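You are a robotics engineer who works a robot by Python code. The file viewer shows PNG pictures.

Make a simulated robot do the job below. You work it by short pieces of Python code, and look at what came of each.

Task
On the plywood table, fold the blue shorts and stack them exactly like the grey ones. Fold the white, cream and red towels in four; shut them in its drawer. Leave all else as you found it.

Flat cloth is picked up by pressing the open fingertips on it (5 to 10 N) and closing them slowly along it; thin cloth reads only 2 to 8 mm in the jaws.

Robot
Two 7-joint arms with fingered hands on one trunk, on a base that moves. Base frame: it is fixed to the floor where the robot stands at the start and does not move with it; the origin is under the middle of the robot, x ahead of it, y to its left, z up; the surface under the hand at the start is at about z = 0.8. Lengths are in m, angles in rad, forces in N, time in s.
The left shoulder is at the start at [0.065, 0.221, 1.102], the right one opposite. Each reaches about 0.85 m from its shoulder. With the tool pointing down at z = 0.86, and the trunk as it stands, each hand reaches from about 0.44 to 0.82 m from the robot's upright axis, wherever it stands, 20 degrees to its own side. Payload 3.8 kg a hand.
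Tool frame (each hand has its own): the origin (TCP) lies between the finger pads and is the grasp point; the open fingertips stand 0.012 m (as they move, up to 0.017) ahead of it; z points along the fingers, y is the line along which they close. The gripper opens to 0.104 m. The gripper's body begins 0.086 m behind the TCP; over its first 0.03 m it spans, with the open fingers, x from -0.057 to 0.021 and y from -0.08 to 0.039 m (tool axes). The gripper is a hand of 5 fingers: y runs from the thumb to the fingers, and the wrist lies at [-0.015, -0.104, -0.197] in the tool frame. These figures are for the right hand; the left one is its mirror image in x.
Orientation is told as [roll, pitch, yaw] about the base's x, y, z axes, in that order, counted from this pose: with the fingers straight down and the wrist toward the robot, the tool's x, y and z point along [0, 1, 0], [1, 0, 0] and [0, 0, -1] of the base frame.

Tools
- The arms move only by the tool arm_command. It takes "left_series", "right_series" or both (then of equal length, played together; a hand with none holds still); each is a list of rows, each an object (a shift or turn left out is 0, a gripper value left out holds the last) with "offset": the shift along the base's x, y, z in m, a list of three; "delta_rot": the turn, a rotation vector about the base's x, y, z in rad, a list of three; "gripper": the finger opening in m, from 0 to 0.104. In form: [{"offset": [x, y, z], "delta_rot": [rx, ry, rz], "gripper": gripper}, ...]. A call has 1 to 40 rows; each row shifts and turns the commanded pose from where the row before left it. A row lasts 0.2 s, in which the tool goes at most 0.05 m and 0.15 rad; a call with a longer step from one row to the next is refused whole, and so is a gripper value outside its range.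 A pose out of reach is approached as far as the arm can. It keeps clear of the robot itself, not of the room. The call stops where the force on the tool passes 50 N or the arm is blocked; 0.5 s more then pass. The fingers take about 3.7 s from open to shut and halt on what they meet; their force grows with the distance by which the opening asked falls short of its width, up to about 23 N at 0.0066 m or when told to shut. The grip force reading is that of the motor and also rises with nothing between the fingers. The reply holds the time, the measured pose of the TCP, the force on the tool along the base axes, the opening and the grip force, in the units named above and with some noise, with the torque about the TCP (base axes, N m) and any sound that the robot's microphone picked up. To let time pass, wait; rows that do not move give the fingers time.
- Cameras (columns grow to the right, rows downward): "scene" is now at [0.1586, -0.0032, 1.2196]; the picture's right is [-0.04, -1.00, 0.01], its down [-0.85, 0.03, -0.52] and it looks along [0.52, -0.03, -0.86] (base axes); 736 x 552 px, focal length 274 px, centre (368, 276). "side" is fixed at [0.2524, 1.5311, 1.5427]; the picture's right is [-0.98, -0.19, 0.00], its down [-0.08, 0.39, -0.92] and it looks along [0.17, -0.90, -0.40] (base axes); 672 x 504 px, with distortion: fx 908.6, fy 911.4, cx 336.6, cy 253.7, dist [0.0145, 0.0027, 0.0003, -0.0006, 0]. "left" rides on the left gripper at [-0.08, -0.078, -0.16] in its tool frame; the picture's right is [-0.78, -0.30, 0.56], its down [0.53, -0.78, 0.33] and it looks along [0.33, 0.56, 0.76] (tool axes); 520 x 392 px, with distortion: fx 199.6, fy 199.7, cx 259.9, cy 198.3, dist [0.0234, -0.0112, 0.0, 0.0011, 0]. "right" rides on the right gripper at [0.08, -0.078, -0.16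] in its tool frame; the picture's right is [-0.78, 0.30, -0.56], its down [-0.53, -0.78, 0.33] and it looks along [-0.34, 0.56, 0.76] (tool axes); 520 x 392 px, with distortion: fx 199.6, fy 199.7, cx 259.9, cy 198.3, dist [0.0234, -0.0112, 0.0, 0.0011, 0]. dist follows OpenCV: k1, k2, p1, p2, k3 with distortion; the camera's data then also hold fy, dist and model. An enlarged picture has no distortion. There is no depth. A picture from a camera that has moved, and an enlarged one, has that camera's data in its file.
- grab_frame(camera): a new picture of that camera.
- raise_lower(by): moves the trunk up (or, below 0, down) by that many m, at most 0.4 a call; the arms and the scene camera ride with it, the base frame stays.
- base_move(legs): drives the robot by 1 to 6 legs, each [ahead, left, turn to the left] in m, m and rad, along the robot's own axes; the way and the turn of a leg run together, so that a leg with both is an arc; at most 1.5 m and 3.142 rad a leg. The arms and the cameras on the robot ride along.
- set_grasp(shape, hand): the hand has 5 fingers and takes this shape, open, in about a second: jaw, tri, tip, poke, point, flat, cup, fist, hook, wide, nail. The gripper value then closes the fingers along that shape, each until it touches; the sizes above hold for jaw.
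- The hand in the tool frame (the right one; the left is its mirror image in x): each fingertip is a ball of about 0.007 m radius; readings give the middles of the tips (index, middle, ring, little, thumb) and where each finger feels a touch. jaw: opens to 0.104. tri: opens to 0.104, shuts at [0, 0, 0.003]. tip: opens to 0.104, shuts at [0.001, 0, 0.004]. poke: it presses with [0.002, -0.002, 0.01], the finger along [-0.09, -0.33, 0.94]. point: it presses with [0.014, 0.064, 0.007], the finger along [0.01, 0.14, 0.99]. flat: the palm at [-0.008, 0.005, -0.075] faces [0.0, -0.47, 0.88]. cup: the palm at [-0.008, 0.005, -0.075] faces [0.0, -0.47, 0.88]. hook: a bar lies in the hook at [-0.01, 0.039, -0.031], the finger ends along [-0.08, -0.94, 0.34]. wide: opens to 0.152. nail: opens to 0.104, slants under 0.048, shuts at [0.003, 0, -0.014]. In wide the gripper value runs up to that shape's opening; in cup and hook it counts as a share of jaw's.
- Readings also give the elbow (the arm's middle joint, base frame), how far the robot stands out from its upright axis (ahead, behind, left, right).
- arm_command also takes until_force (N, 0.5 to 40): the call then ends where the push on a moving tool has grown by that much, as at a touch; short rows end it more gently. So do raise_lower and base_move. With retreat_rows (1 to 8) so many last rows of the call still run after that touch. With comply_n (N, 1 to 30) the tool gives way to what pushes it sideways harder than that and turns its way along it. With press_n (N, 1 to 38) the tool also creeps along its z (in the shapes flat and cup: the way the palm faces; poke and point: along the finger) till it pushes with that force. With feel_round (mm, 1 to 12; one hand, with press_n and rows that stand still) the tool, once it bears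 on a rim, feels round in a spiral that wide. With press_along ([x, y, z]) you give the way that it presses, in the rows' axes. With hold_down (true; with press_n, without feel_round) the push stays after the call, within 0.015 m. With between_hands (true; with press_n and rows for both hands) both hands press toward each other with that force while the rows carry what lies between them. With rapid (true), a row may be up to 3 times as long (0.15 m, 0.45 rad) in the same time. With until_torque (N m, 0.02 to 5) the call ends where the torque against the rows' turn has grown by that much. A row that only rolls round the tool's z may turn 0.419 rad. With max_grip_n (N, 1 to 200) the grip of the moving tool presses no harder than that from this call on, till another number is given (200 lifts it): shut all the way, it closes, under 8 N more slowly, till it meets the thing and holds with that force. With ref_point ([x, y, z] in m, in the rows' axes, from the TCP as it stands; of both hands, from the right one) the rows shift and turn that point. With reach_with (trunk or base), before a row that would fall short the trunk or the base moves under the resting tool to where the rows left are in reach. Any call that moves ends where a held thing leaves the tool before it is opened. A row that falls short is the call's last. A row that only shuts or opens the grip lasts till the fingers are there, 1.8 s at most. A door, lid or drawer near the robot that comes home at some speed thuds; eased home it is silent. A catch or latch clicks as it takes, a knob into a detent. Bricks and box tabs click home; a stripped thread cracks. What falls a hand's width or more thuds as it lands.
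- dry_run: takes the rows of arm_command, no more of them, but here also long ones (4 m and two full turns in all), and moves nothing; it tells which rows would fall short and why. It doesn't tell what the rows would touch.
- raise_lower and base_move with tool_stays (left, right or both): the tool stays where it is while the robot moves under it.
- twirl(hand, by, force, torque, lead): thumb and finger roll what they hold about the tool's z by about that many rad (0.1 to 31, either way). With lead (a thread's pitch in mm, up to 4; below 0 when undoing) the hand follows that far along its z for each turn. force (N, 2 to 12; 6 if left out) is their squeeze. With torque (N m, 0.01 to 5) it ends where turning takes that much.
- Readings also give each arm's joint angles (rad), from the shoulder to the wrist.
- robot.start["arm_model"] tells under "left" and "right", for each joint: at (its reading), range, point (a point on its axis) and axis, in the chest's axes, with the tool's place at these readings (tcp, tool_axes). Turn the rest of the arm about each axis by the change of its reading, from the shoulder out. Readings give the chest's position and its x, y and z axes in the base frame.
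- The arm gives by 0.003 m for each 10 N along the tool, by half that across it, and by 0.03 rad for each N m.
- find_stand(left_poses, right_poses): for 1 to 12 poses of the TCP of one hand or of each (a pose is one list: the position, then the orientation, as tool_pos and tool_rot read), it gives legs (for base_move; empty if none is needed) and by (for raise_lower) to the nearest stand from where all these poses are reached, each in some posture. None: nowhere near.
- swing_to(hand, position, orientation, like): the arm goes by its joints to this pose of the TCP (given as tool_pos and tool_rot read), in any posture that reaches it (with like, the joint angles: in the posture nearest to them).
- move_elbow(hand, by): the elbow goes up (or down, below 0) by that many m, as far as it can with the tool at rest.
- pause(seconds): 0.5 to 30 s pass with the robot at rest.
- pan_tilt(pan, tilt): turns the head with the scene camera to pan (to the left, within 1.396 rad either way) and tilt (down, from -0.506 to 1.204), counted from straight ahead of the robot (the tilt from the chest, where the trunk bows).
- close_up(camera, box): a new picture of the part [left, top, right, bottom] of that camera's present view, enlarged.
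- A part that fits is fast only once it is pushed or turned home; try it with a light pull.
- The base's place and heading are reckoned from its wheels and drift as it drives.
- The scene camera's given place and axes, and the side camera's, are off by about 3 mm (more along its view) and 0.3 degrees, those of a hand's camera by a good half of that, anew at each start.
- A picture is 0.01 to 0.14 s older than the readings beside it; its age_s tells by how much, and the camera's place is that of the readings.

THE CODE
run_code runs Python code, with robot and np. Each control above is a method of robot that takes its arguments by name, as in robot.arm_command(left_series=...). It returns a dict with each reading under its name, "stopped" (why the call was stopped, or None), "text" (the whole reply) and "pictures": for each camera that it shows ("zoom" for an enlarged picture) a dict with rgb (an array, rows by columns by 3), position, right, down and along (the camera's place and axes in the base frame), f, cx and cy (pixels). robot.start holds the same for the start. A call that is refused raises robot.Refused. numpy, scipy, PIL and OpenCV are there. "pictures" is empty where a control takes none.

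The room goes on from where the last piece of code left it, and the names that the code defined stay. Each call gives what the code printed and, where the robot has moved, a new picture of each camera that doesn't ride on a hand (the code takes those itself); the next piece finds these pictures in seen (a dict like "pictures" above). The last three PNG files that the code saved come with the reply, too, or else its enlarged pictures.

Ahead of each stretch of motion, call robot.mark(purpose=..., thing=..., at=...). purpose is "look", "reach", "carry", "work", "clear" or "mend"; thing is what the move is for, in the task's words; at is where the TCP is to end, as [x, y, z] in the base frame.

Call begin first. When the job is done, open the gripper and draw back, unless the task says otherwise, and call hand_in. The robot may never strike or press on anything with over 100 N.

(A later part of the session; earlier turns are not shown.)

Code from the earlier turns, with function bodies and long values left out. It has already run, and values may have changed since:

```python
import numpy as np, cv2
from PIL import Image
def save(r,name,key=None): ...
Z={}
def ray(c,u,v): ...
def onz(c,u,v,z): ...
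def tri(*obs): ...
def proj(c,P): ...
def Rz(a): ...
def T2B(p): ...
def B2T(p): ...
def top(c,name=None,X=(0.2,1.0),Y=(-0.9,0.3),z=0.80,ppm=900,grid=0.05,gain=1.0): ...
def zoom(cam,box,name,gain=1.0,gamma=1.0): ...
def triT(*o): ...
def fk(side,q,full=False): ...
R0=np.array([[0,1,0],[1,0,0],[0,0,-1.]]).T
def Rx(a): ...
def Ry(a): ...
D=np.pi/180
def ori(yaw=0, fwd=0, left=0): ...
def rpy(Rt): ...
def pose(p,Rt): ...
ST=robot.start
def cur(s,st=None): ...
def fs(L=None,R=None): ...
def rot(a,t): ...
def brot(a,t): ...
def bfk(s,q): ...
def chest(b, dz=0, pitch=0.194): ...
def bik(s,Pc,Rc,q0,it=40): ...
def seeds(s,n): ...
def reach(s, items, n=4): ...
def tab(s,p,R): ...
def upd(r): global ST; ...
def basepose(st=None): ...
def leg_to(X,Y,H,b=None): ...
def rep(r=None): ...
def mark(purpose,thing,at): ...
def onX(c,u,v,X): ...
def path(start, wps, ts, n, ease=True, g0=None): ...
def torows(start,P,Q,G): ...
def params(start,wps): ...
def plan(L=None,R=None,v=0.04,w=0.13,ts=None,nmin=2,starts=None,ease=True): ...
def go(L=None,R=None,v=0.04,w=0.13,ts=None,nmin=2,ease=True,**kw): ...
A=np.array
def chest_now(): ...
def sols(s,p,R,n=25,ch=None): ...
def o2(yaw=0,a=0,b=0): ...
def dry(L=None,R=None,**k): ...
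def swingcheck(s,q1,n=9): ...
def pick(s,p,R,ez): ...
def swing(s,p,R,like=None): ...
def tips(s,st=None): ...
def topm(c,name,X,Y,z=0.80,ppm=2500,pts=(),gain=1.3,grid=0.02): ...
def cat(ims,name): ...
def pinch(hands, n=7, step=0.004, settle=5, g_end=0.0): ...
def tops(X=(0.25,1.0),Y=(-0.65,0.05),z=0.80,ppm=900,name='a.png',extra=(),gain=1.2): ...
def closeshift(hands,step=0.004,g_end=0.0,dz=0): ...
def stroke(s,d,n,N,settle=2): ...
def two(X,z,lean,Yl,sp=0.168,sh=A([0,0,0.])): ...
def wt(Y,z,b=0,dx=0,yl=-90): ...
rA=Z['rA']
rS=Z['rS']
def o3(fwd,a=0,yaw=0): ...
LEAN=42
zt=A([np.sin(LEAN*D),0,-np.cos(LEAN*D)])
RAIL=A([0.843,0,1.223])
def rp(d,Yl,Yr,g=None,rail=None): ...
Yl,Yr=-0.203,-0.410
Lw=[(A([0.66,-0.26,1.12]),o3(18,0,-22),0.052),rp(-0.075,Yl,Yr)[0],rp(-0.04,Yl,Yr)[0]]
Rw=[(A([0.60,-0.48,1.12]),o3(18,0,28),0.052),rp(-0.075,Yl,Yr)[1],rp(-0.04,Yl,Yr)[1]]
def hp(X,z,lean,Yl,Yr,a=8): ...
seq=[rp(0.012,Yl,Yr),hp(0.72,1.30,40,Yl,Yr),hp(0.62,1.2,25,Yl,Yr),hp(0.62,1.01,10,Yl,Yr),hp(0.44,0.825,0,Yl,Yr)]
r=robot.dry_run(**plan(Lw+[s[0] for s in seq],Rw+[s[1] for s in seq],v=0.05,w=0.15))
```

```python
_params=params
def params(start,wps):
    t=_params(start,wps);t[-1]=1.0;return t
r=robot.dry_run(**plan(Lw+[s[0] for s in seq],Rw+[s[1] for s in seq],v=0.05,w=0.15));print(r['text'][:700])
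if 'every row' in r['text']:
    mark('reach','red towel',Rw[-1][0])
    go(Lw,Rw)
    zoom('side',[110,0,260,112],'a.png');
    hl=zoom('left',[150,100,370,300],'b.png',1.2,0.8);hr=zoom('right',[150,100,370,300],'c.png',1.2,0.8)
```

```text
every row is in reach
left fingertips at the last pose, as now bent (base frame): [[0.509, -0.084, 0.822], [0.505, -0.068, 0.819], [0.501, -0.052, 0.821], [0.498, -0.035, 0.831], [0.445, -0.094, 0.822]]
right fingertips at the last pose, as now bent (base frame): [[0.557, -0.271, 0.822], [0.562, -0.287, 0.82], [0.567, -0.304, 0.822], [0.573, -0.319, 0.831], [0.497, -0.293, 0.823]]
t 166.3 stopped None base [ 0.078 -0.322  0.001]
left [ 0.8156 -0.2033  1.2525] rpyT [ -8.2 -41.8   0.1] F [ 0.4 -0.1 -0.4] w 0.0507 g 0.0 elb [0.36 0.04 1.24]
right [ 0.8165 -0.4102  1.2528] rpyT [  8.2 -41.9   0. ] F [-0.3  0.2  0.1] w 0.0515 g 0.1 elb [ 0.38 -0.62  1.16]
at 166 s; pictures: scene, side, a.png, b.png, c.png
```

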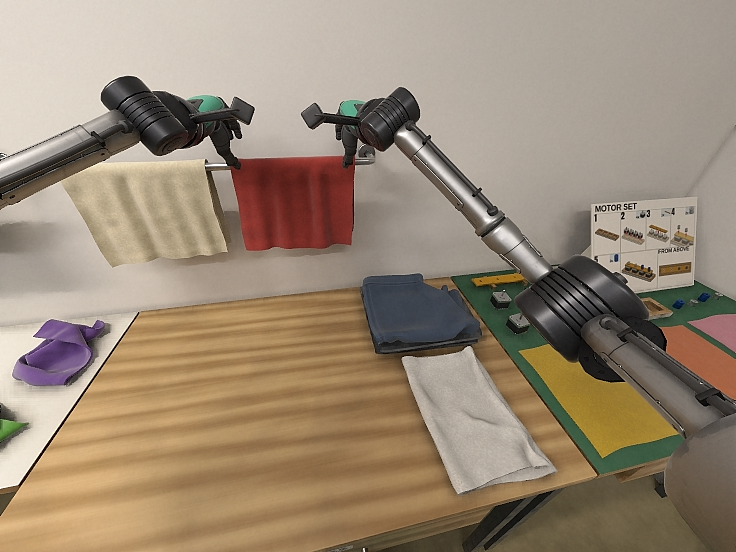

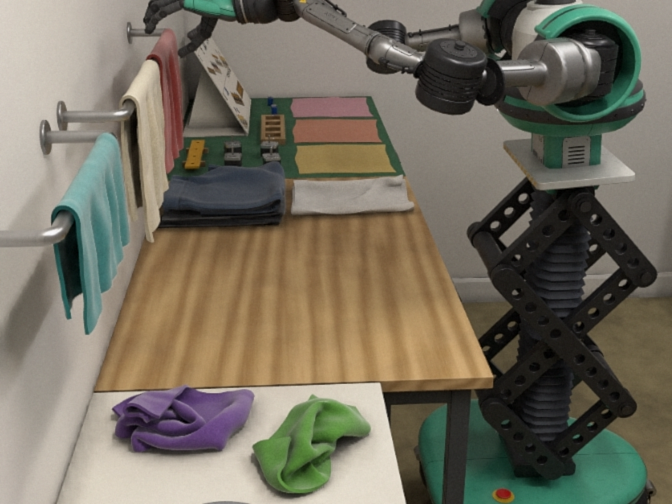

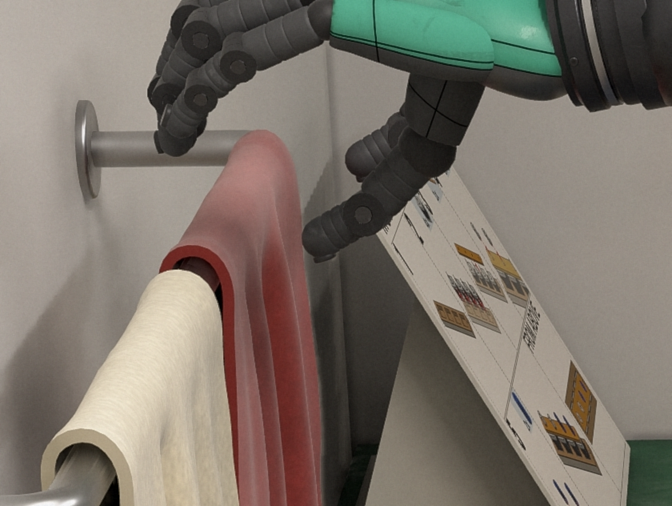

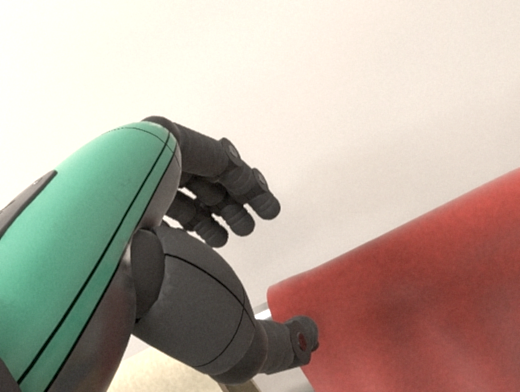

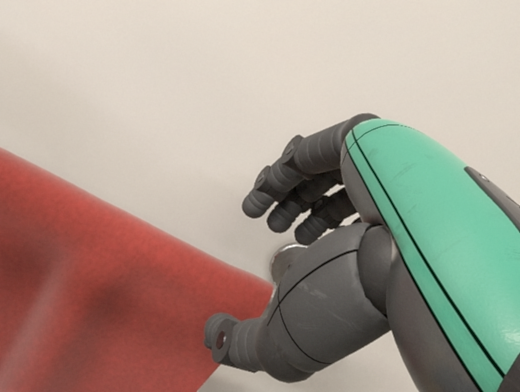

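```python
def over(c,pts,name,r=0.007,col=(0,255,0)):
    im=c['rgb'].copy()
    for p in pts:
        P=T2B(p[:3]);u=proj(c,P);d=(P-c['position'])@c['along'];rr=p[3] if len(p)>3 else r
        cv2.circle(im,(int(round(u[0])),int(round(u[1]))),max(2,int(rr*c['f']/d)),col,1)
    Image.fromarray(im).save(name);return im
zs=robot.close_up(camera='side',box=[110,0,222,112])['pictures']['zoom']
pts=list(tips('left'))+list(tips('right'))+[np.r_[RAIL+A([0,y,0]),0.0135] for y in (-0.174,-0.439)]
over(zs,pts,'a.png');over(hl,pts,'b.png');over(hr,pts,'c.png');
```

```text
at 166 s; pictures: a.png, b.png, c.png
```

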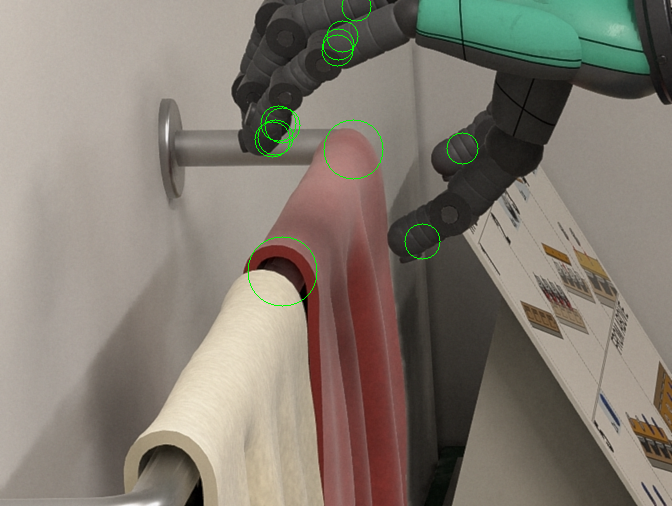

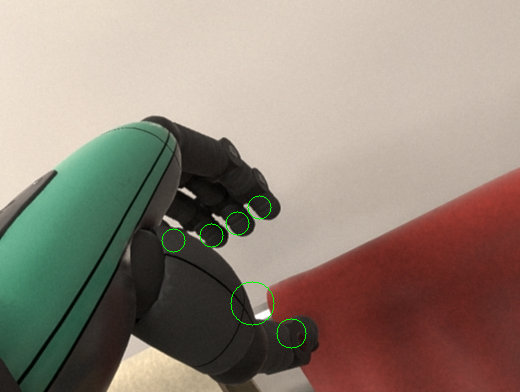

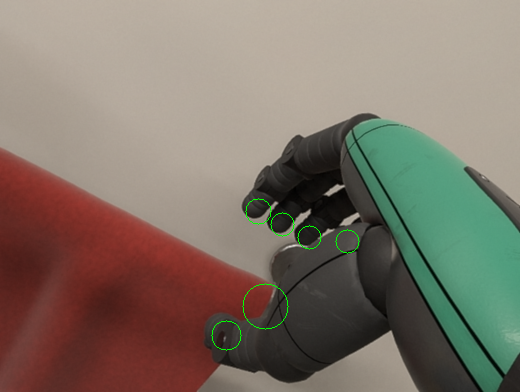

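```python
RAIL=A([0.838,0,1.2215]);Yl,Yr=-0.213,-0.413
a=rp(-0.02,Yl,Yr);b=rp(0.011,Yl,Yr)
go([a[0],b[0]],[a[1],b[1]],v=0.015)
rows=[{'offset':[0,0,0],'gripper':0.0}]*2
r=upd(robot.arm_command(left_series=rows,right_series=rows,max_grip_n=9));rep(r)
print(r['left_fingertips'],r['right_fingertips']);print([l for l in r['text'].split('\n') if 'touch' in l])
zoom('side',[110,0,222,112],'a.png');
hl=zoom('left',[170,120,350,300],'b.png',1.2,0.8);hr=zoom('right',[170,120,350,300],'c.png',1.2,0.8)
```

```text
t 167.7 stopped None base [ 0.078 -0.322  0.001]
left [ 0.8458 -0.2124  1.2129] rpyT [ -8.  -42.2  -0. ] F [ 0.3  0.1 -0.7] w 0.0507 g 0.0 elb [0.38 0.02 1.22]
right [ 0.845  -0.4129  1.2133] rpyT [  8.2 -41.9   0. ] F [-0.2  0.1  0.1] w 0.0515 g 0.1 elb [ 0.38 -0.61  1.15]
t 170.8 stopped None base [ 0.078 -0.322  0.001]
left [ 0.8478 -0.2127  1.2135] rpyT [ -7.7 -42.3  -0.5] F [ 5.  -0.7  2.2] w 0.0035 g 9.3 elb [0.38 0.02 1.22]
right [ 0.8467 -0.4133  1.2136] rpyT [  8.  -42.1  -0. ] F [4.1 0.1 2.8] w 0.0004 g 8.9 elb [ 0.38 -0.61  1.15]
[[-0.0052, 0.0095, 0.0052], [0.0124, 0.0064, 0.005], [0.0279, 0.0077, 0.0017], [0.0428, 0.0081, -0.0112], [0.0005, -0.0194, 0.0041]] [[0.0057, 0.0132, 0.005], [-0.0121, 0.0078, 0.0068], [-0.0284, 0.0038, 0.0021], [-0.0438, 0.0146, -0.013], [-0.0013, -0.0125, 0.0039]]
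['left_touch: [-, -, -, [0.044, 0.0042, -0.0117], -]', 'right_touch: [-, -, [-0.0286, 0.0071, -0.0081], [-0.0414, 0.0106, -0.0129], -]']
at 172 s; pictures: scene, side, a.png, b.png, c.png
```

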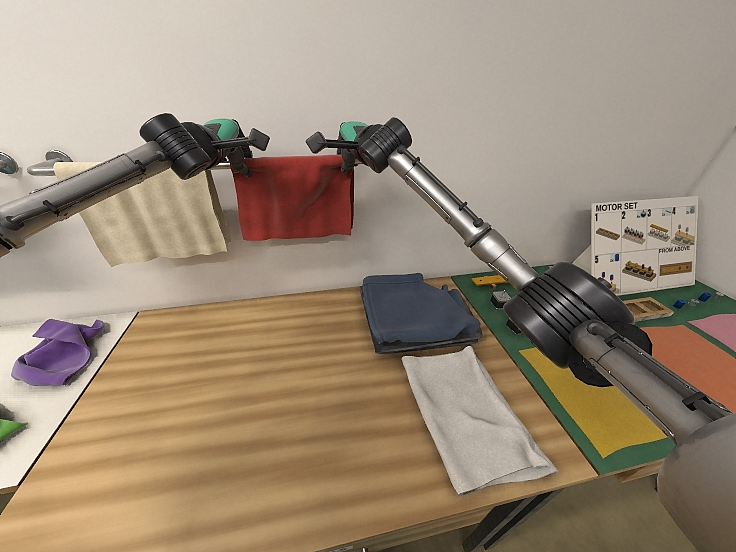

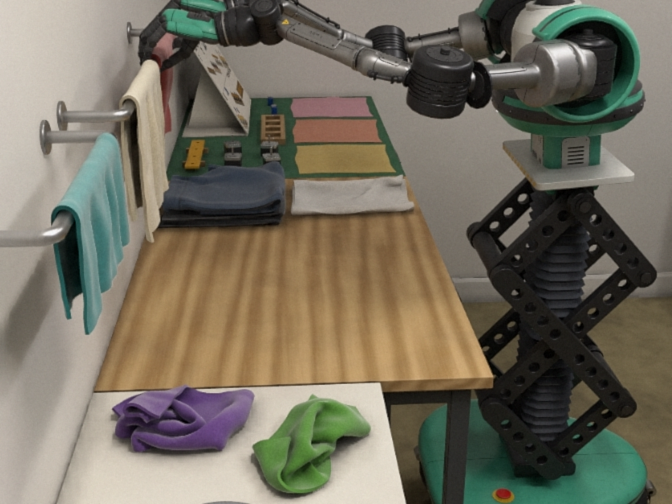

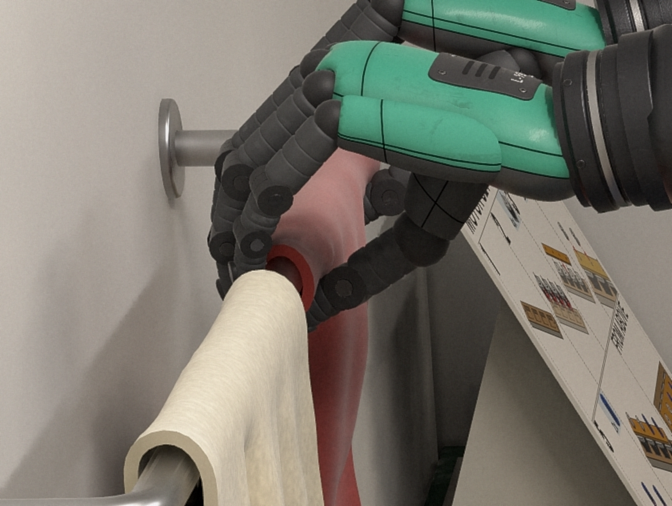

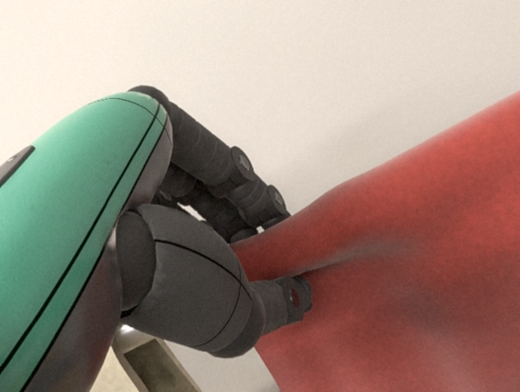

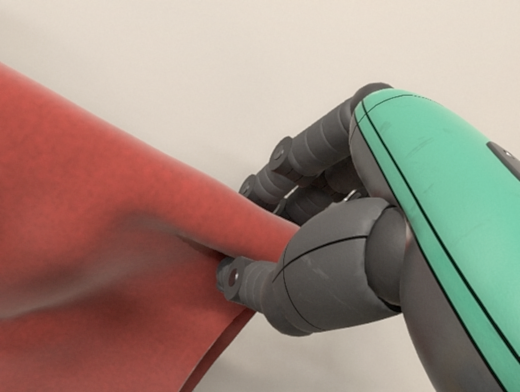

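```python
def lin(d,N,g=None):
    r={'offset':[float(x) for x in T2B(A(d)/N)]}
    if g is not None: r['gripper']=g
    return [dict(r) for _ in range(N)]
mark('work','red towel',RAIL-zt*0.025+A([0,Yr,0]))
rows=lin(-zt*0.018,9,0.0)
r=upd(robot.arm_command(left_series=rows,right_series=rows,max_grip_n=6,until_force=16));rep(r)
print(r['left_fingertips'],r['right_fingertips']);print([l for l in r['text'].split('\n') if 'touch' in l])
zoom('side',[110,0,222,112],'a.png');
hl=zoom('left',[170,120,350,300],'b.png',1.2,0.8);hr=zoom('right',[170,120,350,300],'c.png',1.2,0.8)
```

```text
t 174.5 stopped None base [ 0.079 -0.322  0.001]
left [ 0.8469 -0.2121  1.2148] rpyT [ -7.7 -41.5  -0.4] F [15.3 -1.2 -7.6] w 0.0031 g 6.0 elb [0.37 0.02 1.23]
right [ 0.8463 -0.4135  1.2138] rpyT [  7.6 -41.3   0.3] F [12.3  0.8 -7.6] w 0.0023 g 5.7 elb [ 0.38 -0.61  1.15]
[[-0.0072, 0.009, 0.0043], [0.0105, 0.0086, 0.006], [0.0276, 0.0078, 0.0019], [0.0428, 0.0081, -0.0112], [-0.0001, -0.0196, 0.0031]] [[0.0057, 0.0132, 0.005], [-0.0111, 0.0091, 0.0059], [-0.0286, 0.0056, 0.0018], [-0.0428, 0.014, -0.012], [-0.0005, -0.0121, 0.003]]
['left_touch: [-, -, -, [0.0433, 0.0032, -0.0115], -]', 'right_touch: [-, -, [-0.0289, 0.0066, -0.0063], -, -]']
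at 175 s; pictures: scene, side, a.png, b.png, c.png
```

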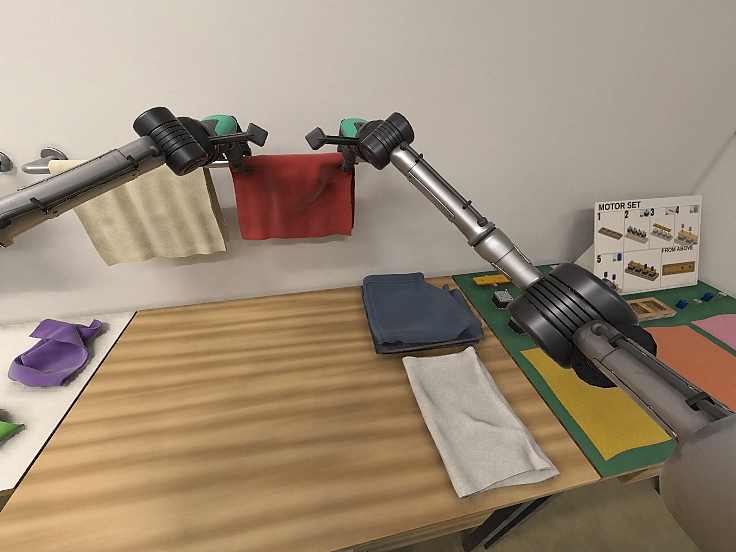

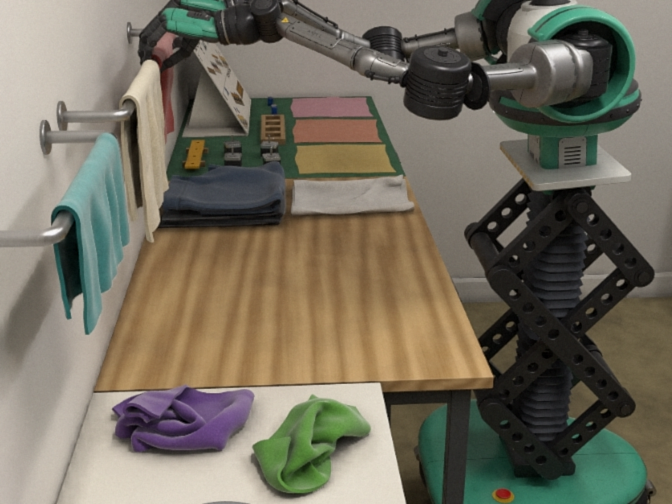

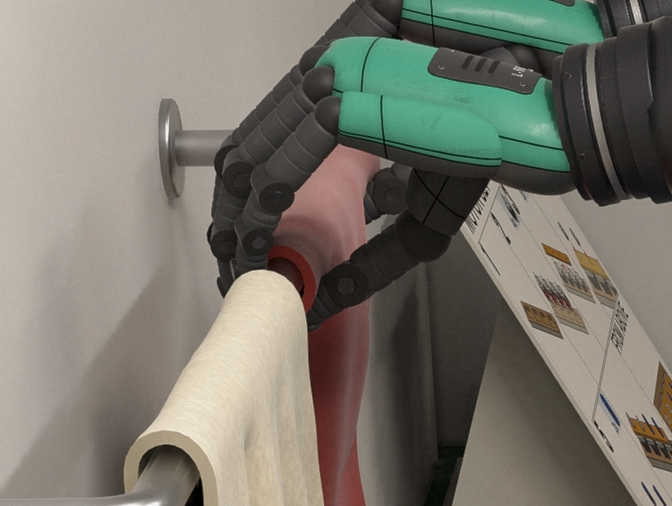

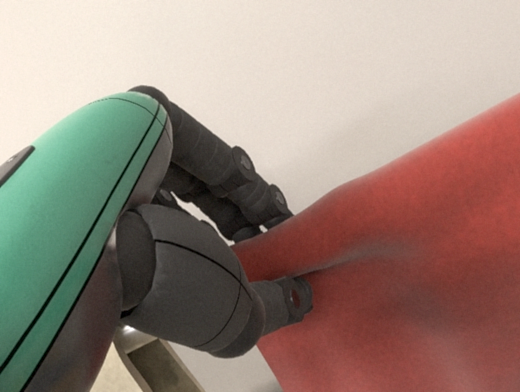

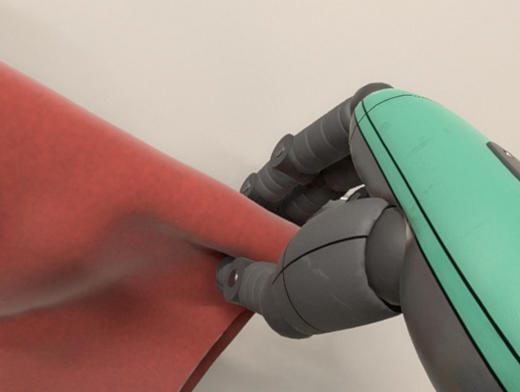

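```python
rows=[{'offset':[0,0,0],'gripper':g} for g in (0.013,0.013)]
r=upd(robot.arm_command(left_series=rows,right_series=rows));rep(r)
def info(r=None):
    r=r or ST;print(r['left_fingertips'],r['right_fingertips']);print([l for l in r['text'].split('\n') if 'touch' in l or 'sound' in l or 'hear' in l])
    for s in ('left','right'): print(s,'depth',round(float((cur(s)[0]-RAIL)@zt),4),end='; ')
info()
zoom('side',[110,0,222,112],'a.png');
hl=zoom('left',[170,120,350,300],'b.png',1.2,0.8);hr=zoom('right',[170,120,350,300],'c.png',1.2,0.8)
```

```text
t 177.3 stopped None base [ 0.078 -0.322  0.001]
left [ 0.8382 -0.212   1.2212] rpyT [ -7.8 -41.9  -0.5] F [ 0.1 -0.  -2.9] w 0.0144 g 5.2 elb [0.37 0.02 1.23]
right [ 0.8418 -0.4137  1.2177] rpyT [  7.2 -41.6   0.7] F [9.3 0.4 0. ] w 0.0164 g 5.9 elb [ 0.38 -0.61  1.15]
[[-0.0061, 0.015, 0.0041], [0.0108, 0.0156, 0.0041], [0.0278, 0.0151, 0.0022], [0.0427, 0.0117, -0.0119], [0.0001, -0.0189, 0.0041]] [[0.0056, 0.0168, 0.005], [-0.0105, 0.0163, 0.0051], [-0.028, 0.0143, 0.0017], [-0.0428, 0.014, -0.012], [-0.0001, -0.015, 0.0023]]
['right_touch: [-, -, [-0.0269, 0.0091, -0.0023], [-0.0436, 0.0101, -0.0104], -]']
left depth 0.0004; right depth 0.0053;
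at 178 s; pictures: scene, side, a.png, b.png, c.png
```

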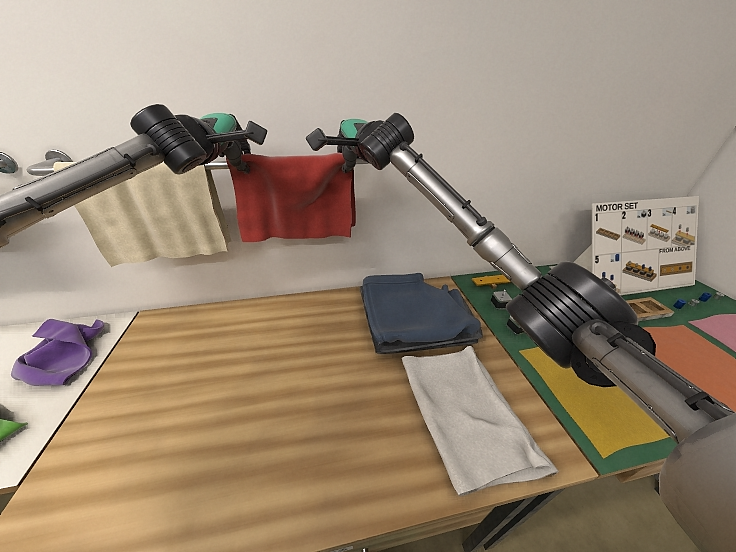

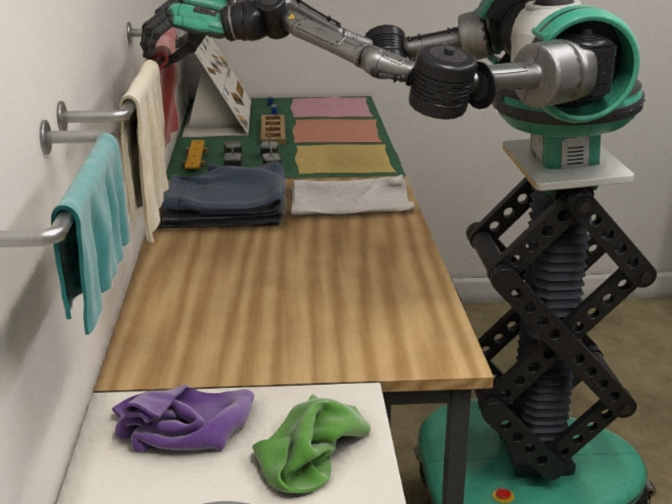

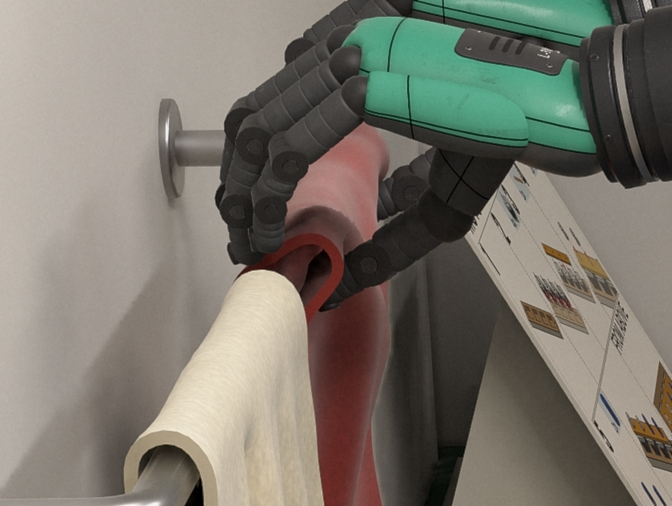

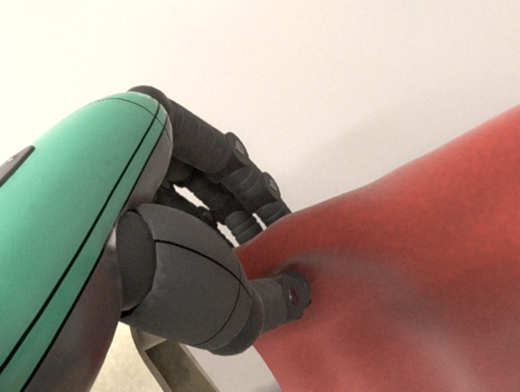

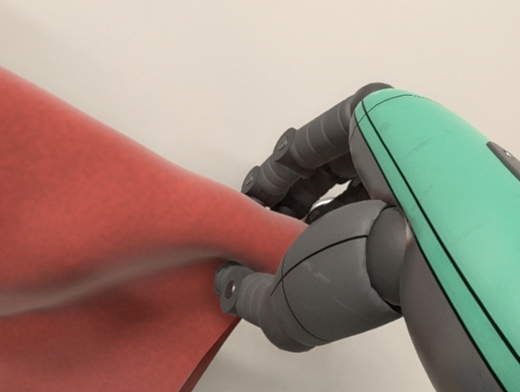

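```python
r=upd(robot.arm_command(right_series=[{'offset':[0,0,0],'gripper':0.0165}]+lin(-zt*0.002,1,0.0165)));rep(r);info()
rows=lin(-zt*0.006,3,0.0)+lin(-zt*0.012,8,0.0)
if ST['right_wrist_force'][0]<6:
    r=upd(robot.arm_command(left_series=rows,right_series=rows,max_grip_n=10,until_force=14));rep(r);info()
zoom('side',[110,0,222,112],'a.png');
hl=zoom('left',[170,120,350,300],'b.png',1.2,0.8);hr=zoom('right',[170,120,350,300],'c.png',1.2,0.8)
```

```text
t 179.5 stopped None base [ 0.078 -0.322  0.001]
left [ 0.8322 -0.2127  1.2251] rpyT [ -7.6 -42.2  -0.2] F [-3.8  0.3  2.3] w 0.0144 g 5.0 elb [0.37 0.02 1.22]
right [ 0.8308 -0.4123  1.2304] rpyT [  7.5 -42.3   0.1] F [1.9 0.6 3.6] w 0.0179 g 0.1 elb [ 0.38 -0.61  1.15]
[[-0.0059, 0.0132, 0.0024], [0.0109, 0.0147, 0.0024], [0.0269, 0.0132, 0.0013], [0.0427, 0.0117, -0.0119], [-0.0004, -0.0137, 0.0029]] [[0.0063, 0.0148, 0.0049], [-0.0111, 0.0175, 0.0036], [-0.027, 0.0157, -0.0004], [-0.0428, 0.0179, -0.0117], [0.0004, -0.017, 0.0036]]
[]
left depth -0.0066; right depth -0.0115; t 183.2 stopped None base [ 0.078 -0.322  0.001]
left [ 0.821  -0.2129  1.2395] rpyT [ -7.7 -42.1   0. ] F [ 0.4 -0.  -0.9] w 0.0137 g 10.4 elb [0.37 0.03 1.23]
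right [ 0.8203 -0.4127  1.2411] rpyT [  7.4 -42.1   0.1] F [ 0.2  0.3 -0.1] w 0.0035 g 10.0 elb [ 0.38 -0.62  1.15]
[[-0.0061, 0.011, 0.0029], [0.0114, 0.0131, 0.0038], [0.0264, 0.0084, -0.001], [0.0425, 0.0101, -0.0116], [0.0009, -0.0073, 0.0017]] [[0.0069, 0.0122, 0.0042], [-0.0111, 0.0117, 0.0033], [-0.0279, 0.0064, 0.0002], [-0.0434, 0.0091, -0.0121], [-0.0003, -0.0046, 0.002]]
[]
left depth -0.0248; right depth -0.0264;
at 184 s; pictures: scene, side, a.png, b.png, c.png
```

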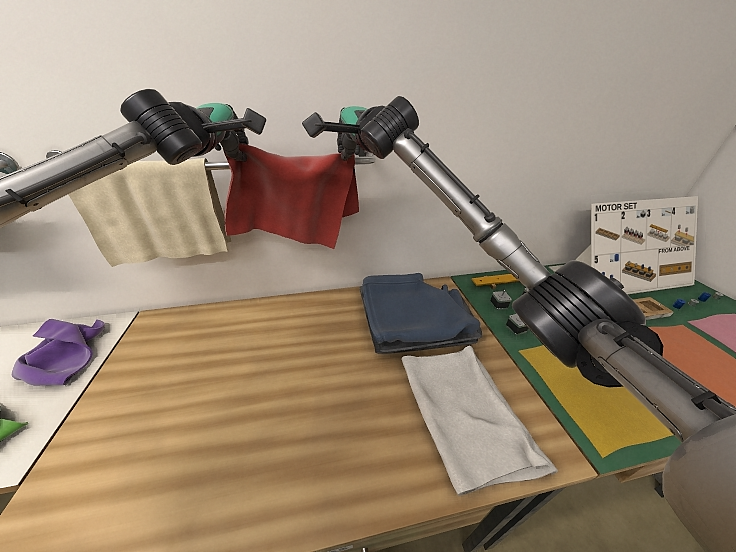

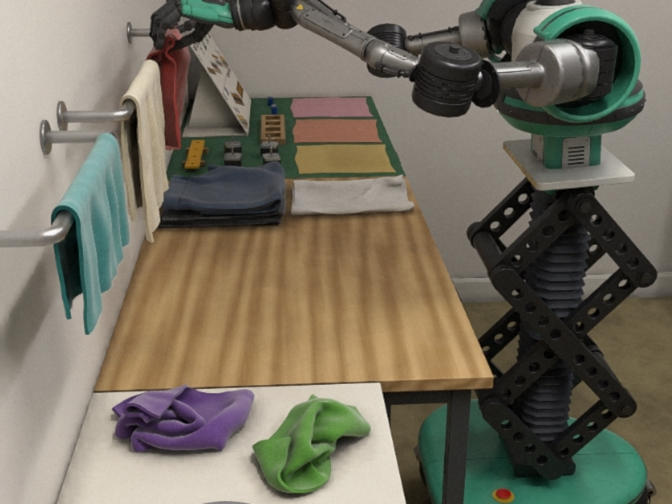

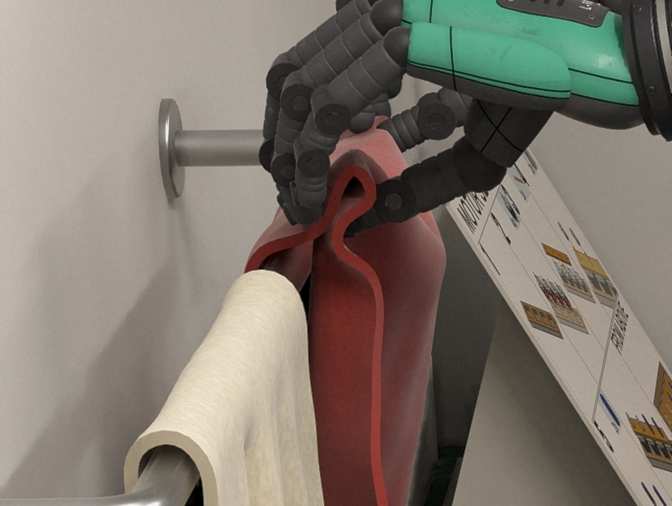

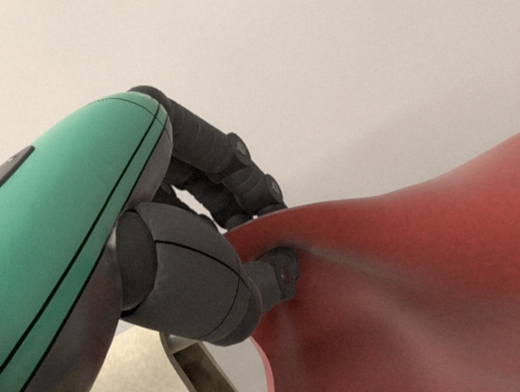

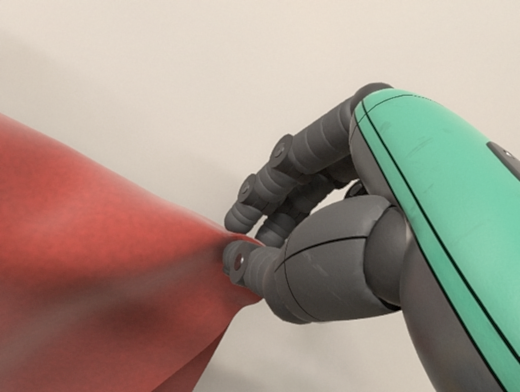

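```python
mark('carry','red towel',[0.62,-0.40,1.12])
rows=[{'offset':[0,0,0],'gripper':0.0}]*1
r=upd(robot.arm_command(left_series=rows,right_series=rows,max_grip_n=200))
seq=[hp(0.78,1.285,42,Yl,Yr),hp(0.69,1.30,38,Yl,Yr),hp(0.62,1.24,28,Yl+0.01,Yr+0.01),hp(0.60,1.08,15,Yl+0.02,Yr+0.02)]
go([s[0] for s in seq],[s[1] for s in seq],v=0.022)
zoom('side',[150,40,400,260],'a.png');zoom('scene',[130,150,430,450],'b.png');
```

```text
t 191.4 stopped None base [ 0.078 -0.322  0.001]
left [ 0.5998 -0.1927  1.0802] rpyT [ -7.9 -15.4  -0.2] F [ 0.1  0.4 -0.5] w 0.0027 g 23.2 elb [0.28 0.13 1.2 ]
right [ 0.5996 -0.3927  1.0803] rpyT [  8.5 -15.   -0.1] F [-0.2  0.4 -0.2] w 0.0027 g 22.8 elb [ 0.31 -0.68  1.07]
at 193 s; pictures: scene, side, a.png, b.png
```

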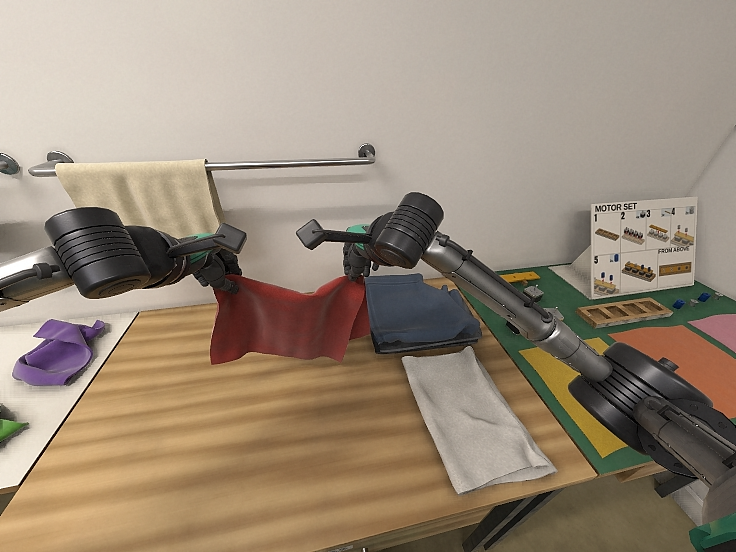

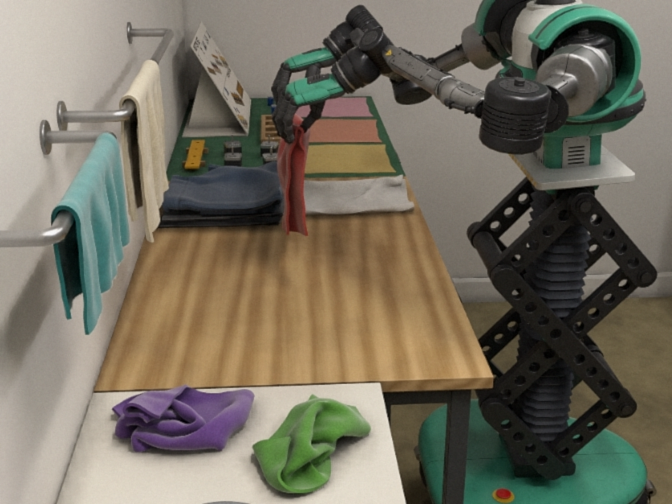

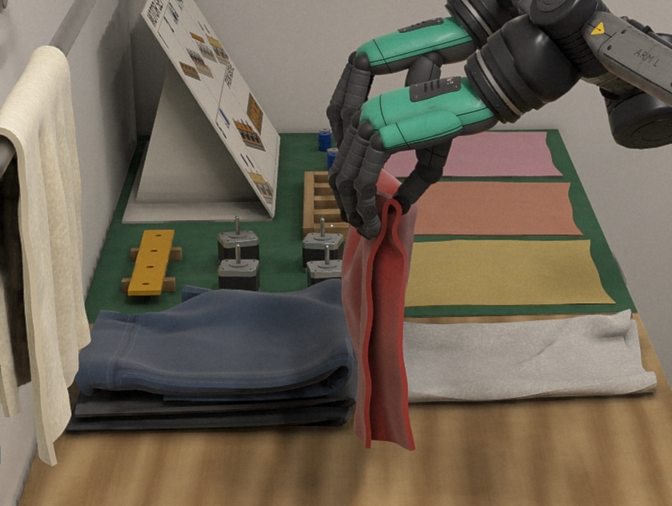

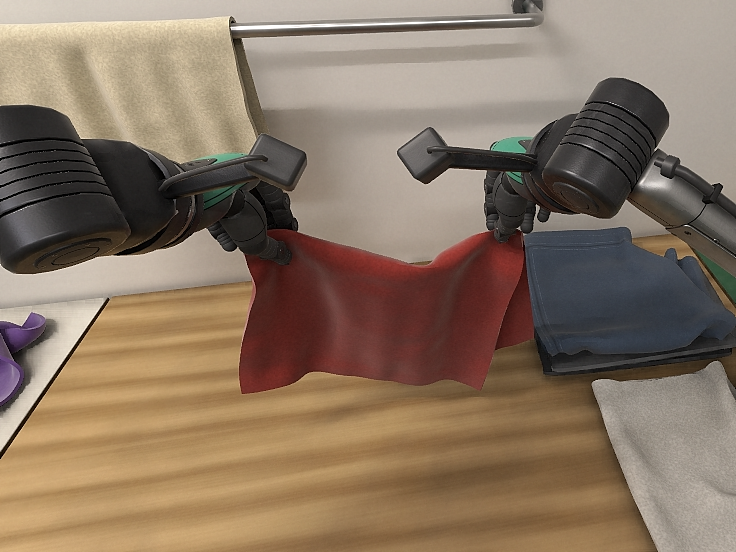

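```python
pL,RL=cur('left');pR,RR=cur('right')
r=go([(pL+A([0.006,0.011,-0.012]),RL)],[(pR+A([0.006,-0.005,-0.012]),RR)],v=0.006)
zs=zoom('side',[230,80,390,260],'a.png');zc=zoom('scene',[180,230,400,395],'b.png');
hl=robot.grab_frame(camera='left')['pictures']['left'];hr=robot.grab_frame(camera='right')['pictures']['right'];cat([hl['rgb'],hr['rgb']],'c.png')
```

```text
t 193.7 stopped None base [ 0.078 -0.322  0.001]
left [ 0.6053 -0.1815  1.0677] rpyT [ -7.9 -15.3  -0.2] F [-0.1 -0.1 -0.6] w 0.0027 g 22.9 elb [0.28 0.14 1.2 ]
right [ 0.6062 -0.3978  1.0688] rpyT [  8.5 -15.   -0.1] F [-0.2  0.9  0. ] w 0.0027 g 23.3 elb [ 0.31 -0.69  1.07]
at 194 s; pictures: scene, side, a.png, b.png, c.png
```

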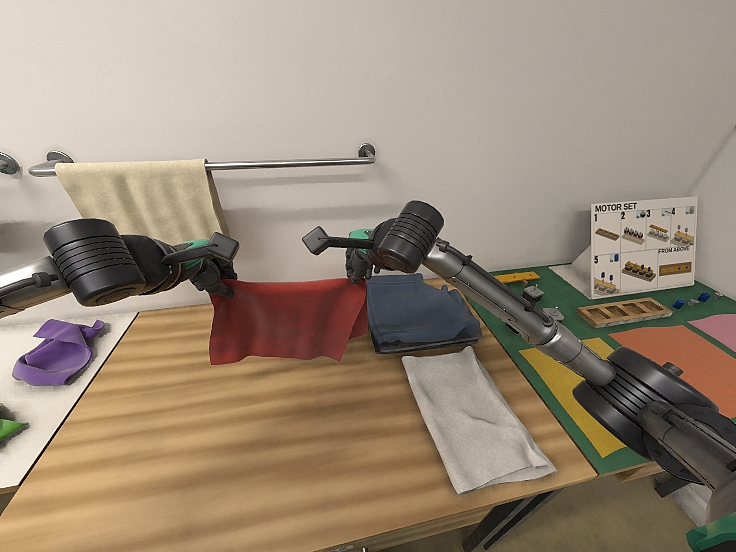

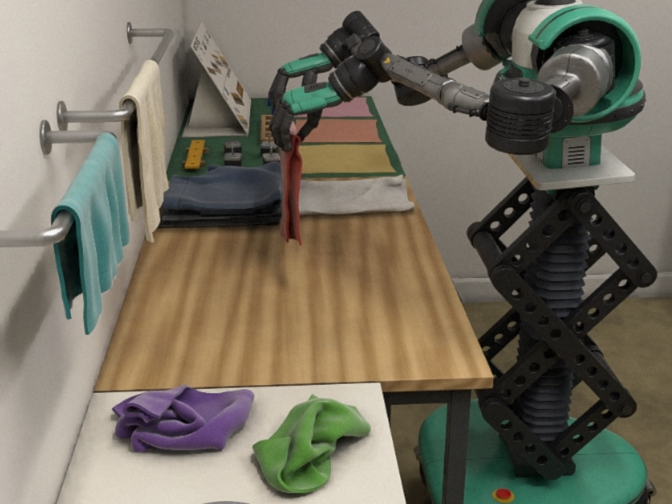

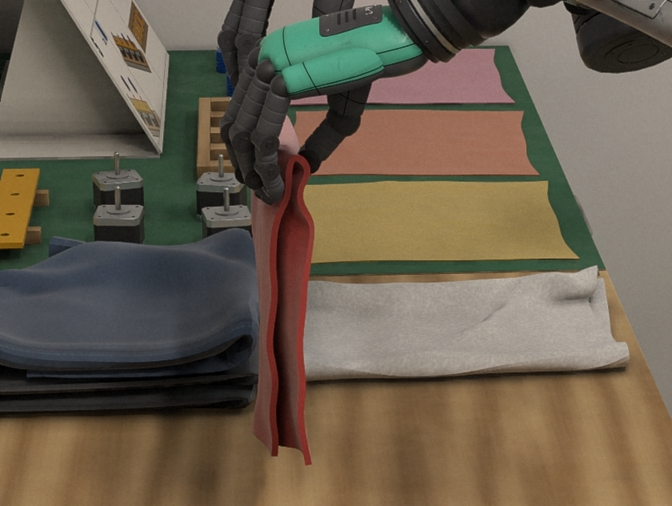

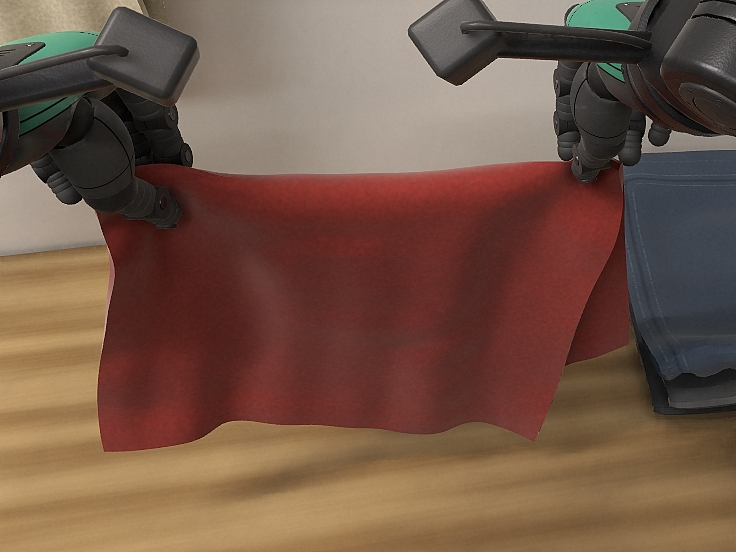

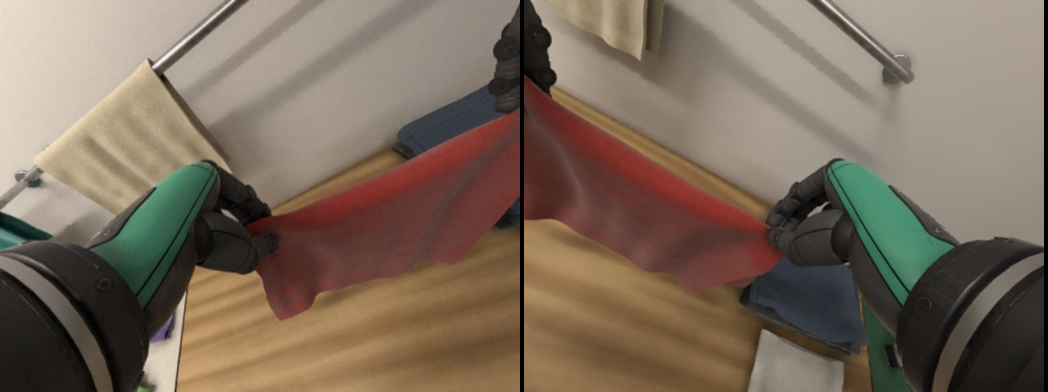

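```python
print('FL',triT((zc,104,451),(zs,309,464),(hl,281,319)))
print('FR',triT((zc,537,441),(hr,687-524,295),(hl,463,260)),triT((zc,537,441),(hr,687-524,295)))
for X in (0.61,0.63,0.65): print('BR',onX(zc,630,345,X))
print('BL',onX(zs,275,456,0.615))
```

```text
FL (array([ 0.594, -0.107,  0.898]), [0.0043, 0.0031, 0.0061])
FR (array([ 0.587, -0.36 ,  0.863]), [0.0047, 0.0088, 0.0048]) (array([ 0.6  , -0.359,  0.841]), [0.0048, 0.0048])
BR [ 0.61  -0.431  0.912]
BR [ 0.63  -0.435  0.89 ]
BR [ 0.65  -0.44   0.868]
BL [ 0.615 -0.673  0.668]
at 194 s; pictures: none, as the robot has not moved
```

```python
Yl,Yr=-0.167,-0.383
seq=[hp(0.50,1.07,8,Yl,Yr),hp(0.405,1.05,0,Yl,Yr),hp(0.405,1.015,0,Yl,Yr),hp(0.435,0.975,0,Yl,Yr),hp(0.50,0.915,0,Yl,Yr),hp(0.555,0.86,-3,Yl,Yr),hp(0.578,0.826,-6,Yl,Yr)]
r=robot.dry_run(**plan([s[0] for s in seq],[s[1] for s in seq]));print(r['text'][:600])
if 'every row' in r['text']:
    mark('carry','red towel',seq[-1][1][0])
    go([s[0] for s in seq[:2]],[s[1] for s in seq[:2]],v=0.022)
    go([s[0] for s in seq[2:]],[s[1] for s in seq[2:]],v=0.02)
    tops(X=(0.28,0.70),Y=(-0.52,-0.04),ppm=1300,z=0.805)
```

```text
left hand would fall short: row 6, 7, 8 (row 6: joint 4 at its end (1 is at the shoulder); short by 0.029 m and 0.035 rad; another posture of the arm reaches the last pose; with reach_with the robot looks for a place from which the rows are in reach)
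right hand would fall short: row 7, 8 (row 7: joint 4 at its end (1 is at the shoulder); short by 0.029 m and 0.035 rad; another posture of the arm reaches the last pose; with reach_with the robot looks for a place from which the rows are in reach)
left fingertips at the last pose, as now bent (base frame): [[0.613, -0.02, 0.822], [0.607, -0.003,
at 194 s; pictures: scene, side
```

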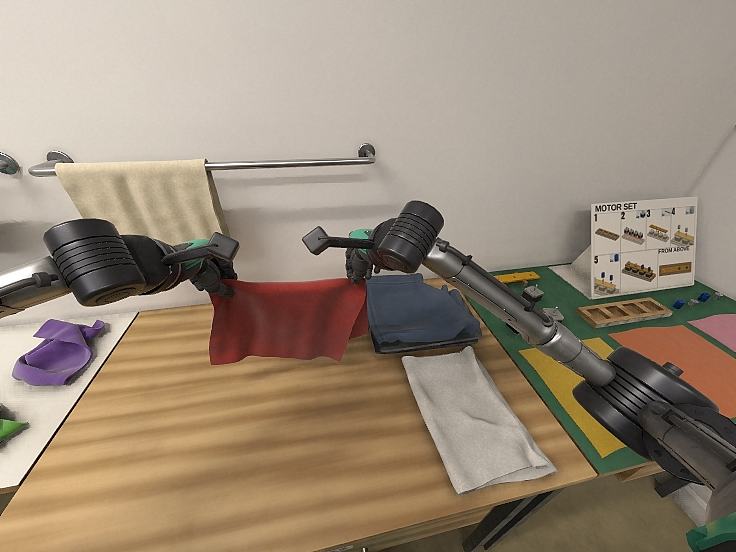

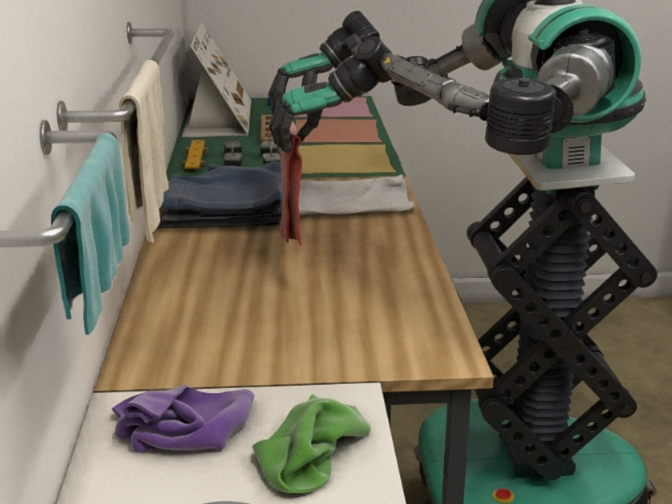

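```python
seq=[hp(0.51,1.065,-2,Yl,Yr),hp(0.415,1.045,-19,Yl,Yr),hp(0.415,1.015,-19,Yl,Yr),hp(0.44,0.975,-18,Yl,Yr),hp(0.50,0.915,-14,Yl,Yr),hp(0.555,0.86,-8,Yl,Yr),hp(0.578,0.826,-4,Yl,Yr)]
r=robot.dry_run(**plan([s[0] for s in seq],[s[1] for s in seq]));print(r['text'][:500])
if 'every row' in r['text']:
    mark('carry','red towel',seq[-1][1][0])
    go([s[0] for s in seq[:2]],[s[1] for s in seq[:2]],v=0.022)
    go([s[0] for s in seq[2:]],[s[1] for s in seq[2:]],v=0.02)
    tops(X=(0.28,0.70),Y=(-0.52,-0.04),ppm=1300,z=0.805)
```

```text
every row is in reach
left fingertips at the last pose, as now bent (base frame): [[0.613, -0.019, 0.823], [0.608, -0.003, 0.821], [0.6, 0.012, 0.824], [0.597, 0.028, 0.832], [0.596, -0.017, 0.825]]
right fingertips at the last pose, as now bent (base frame): [[0.665, -0.215, 0.822], [0.669, -0.231, 0.821], [0.664, -0.25, 0.823], [0.674, -0.265, 0.832], [0.652, -0.226, 0.824]]
t 197.1 stopped None base [ 0.078 -0.322  0.001]
left [ 0.4152 -0.1666  1.0451] rpyT [-8.1 19.1  0.4] F [ 0.2  0.4 -0.2] w 0.0027 g 22.8 elb [0.23 0.17 1.21]
right [ 0.4148 -0.383   1.0449] rpyT [ 7.9 18.9  0. ] F [ 0.   0.1 -0.3] w 0.0027 g 23.0 elb [ 0.32 -0.72  1.12]
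t 201.5 stopped None base [ 0.078 -0.322  0.001]
left [ 0.5777 -0.1683  0.8265] rpyT [-8.   3.9  0. ] F [-0.3  0.1  0. ] w 0.0027 g 22.9 elb [0.28 0.11 1.13]
right [ 0.5775 -0.383   0.8261] rpyT [8.1 4.1 0.2] F [-0.4  0.5  0.5] w 0.0027 g 22.9 elb [ 0.3  -0.69  1.06]
at 202 s; pictures: scene, side, a.png
```

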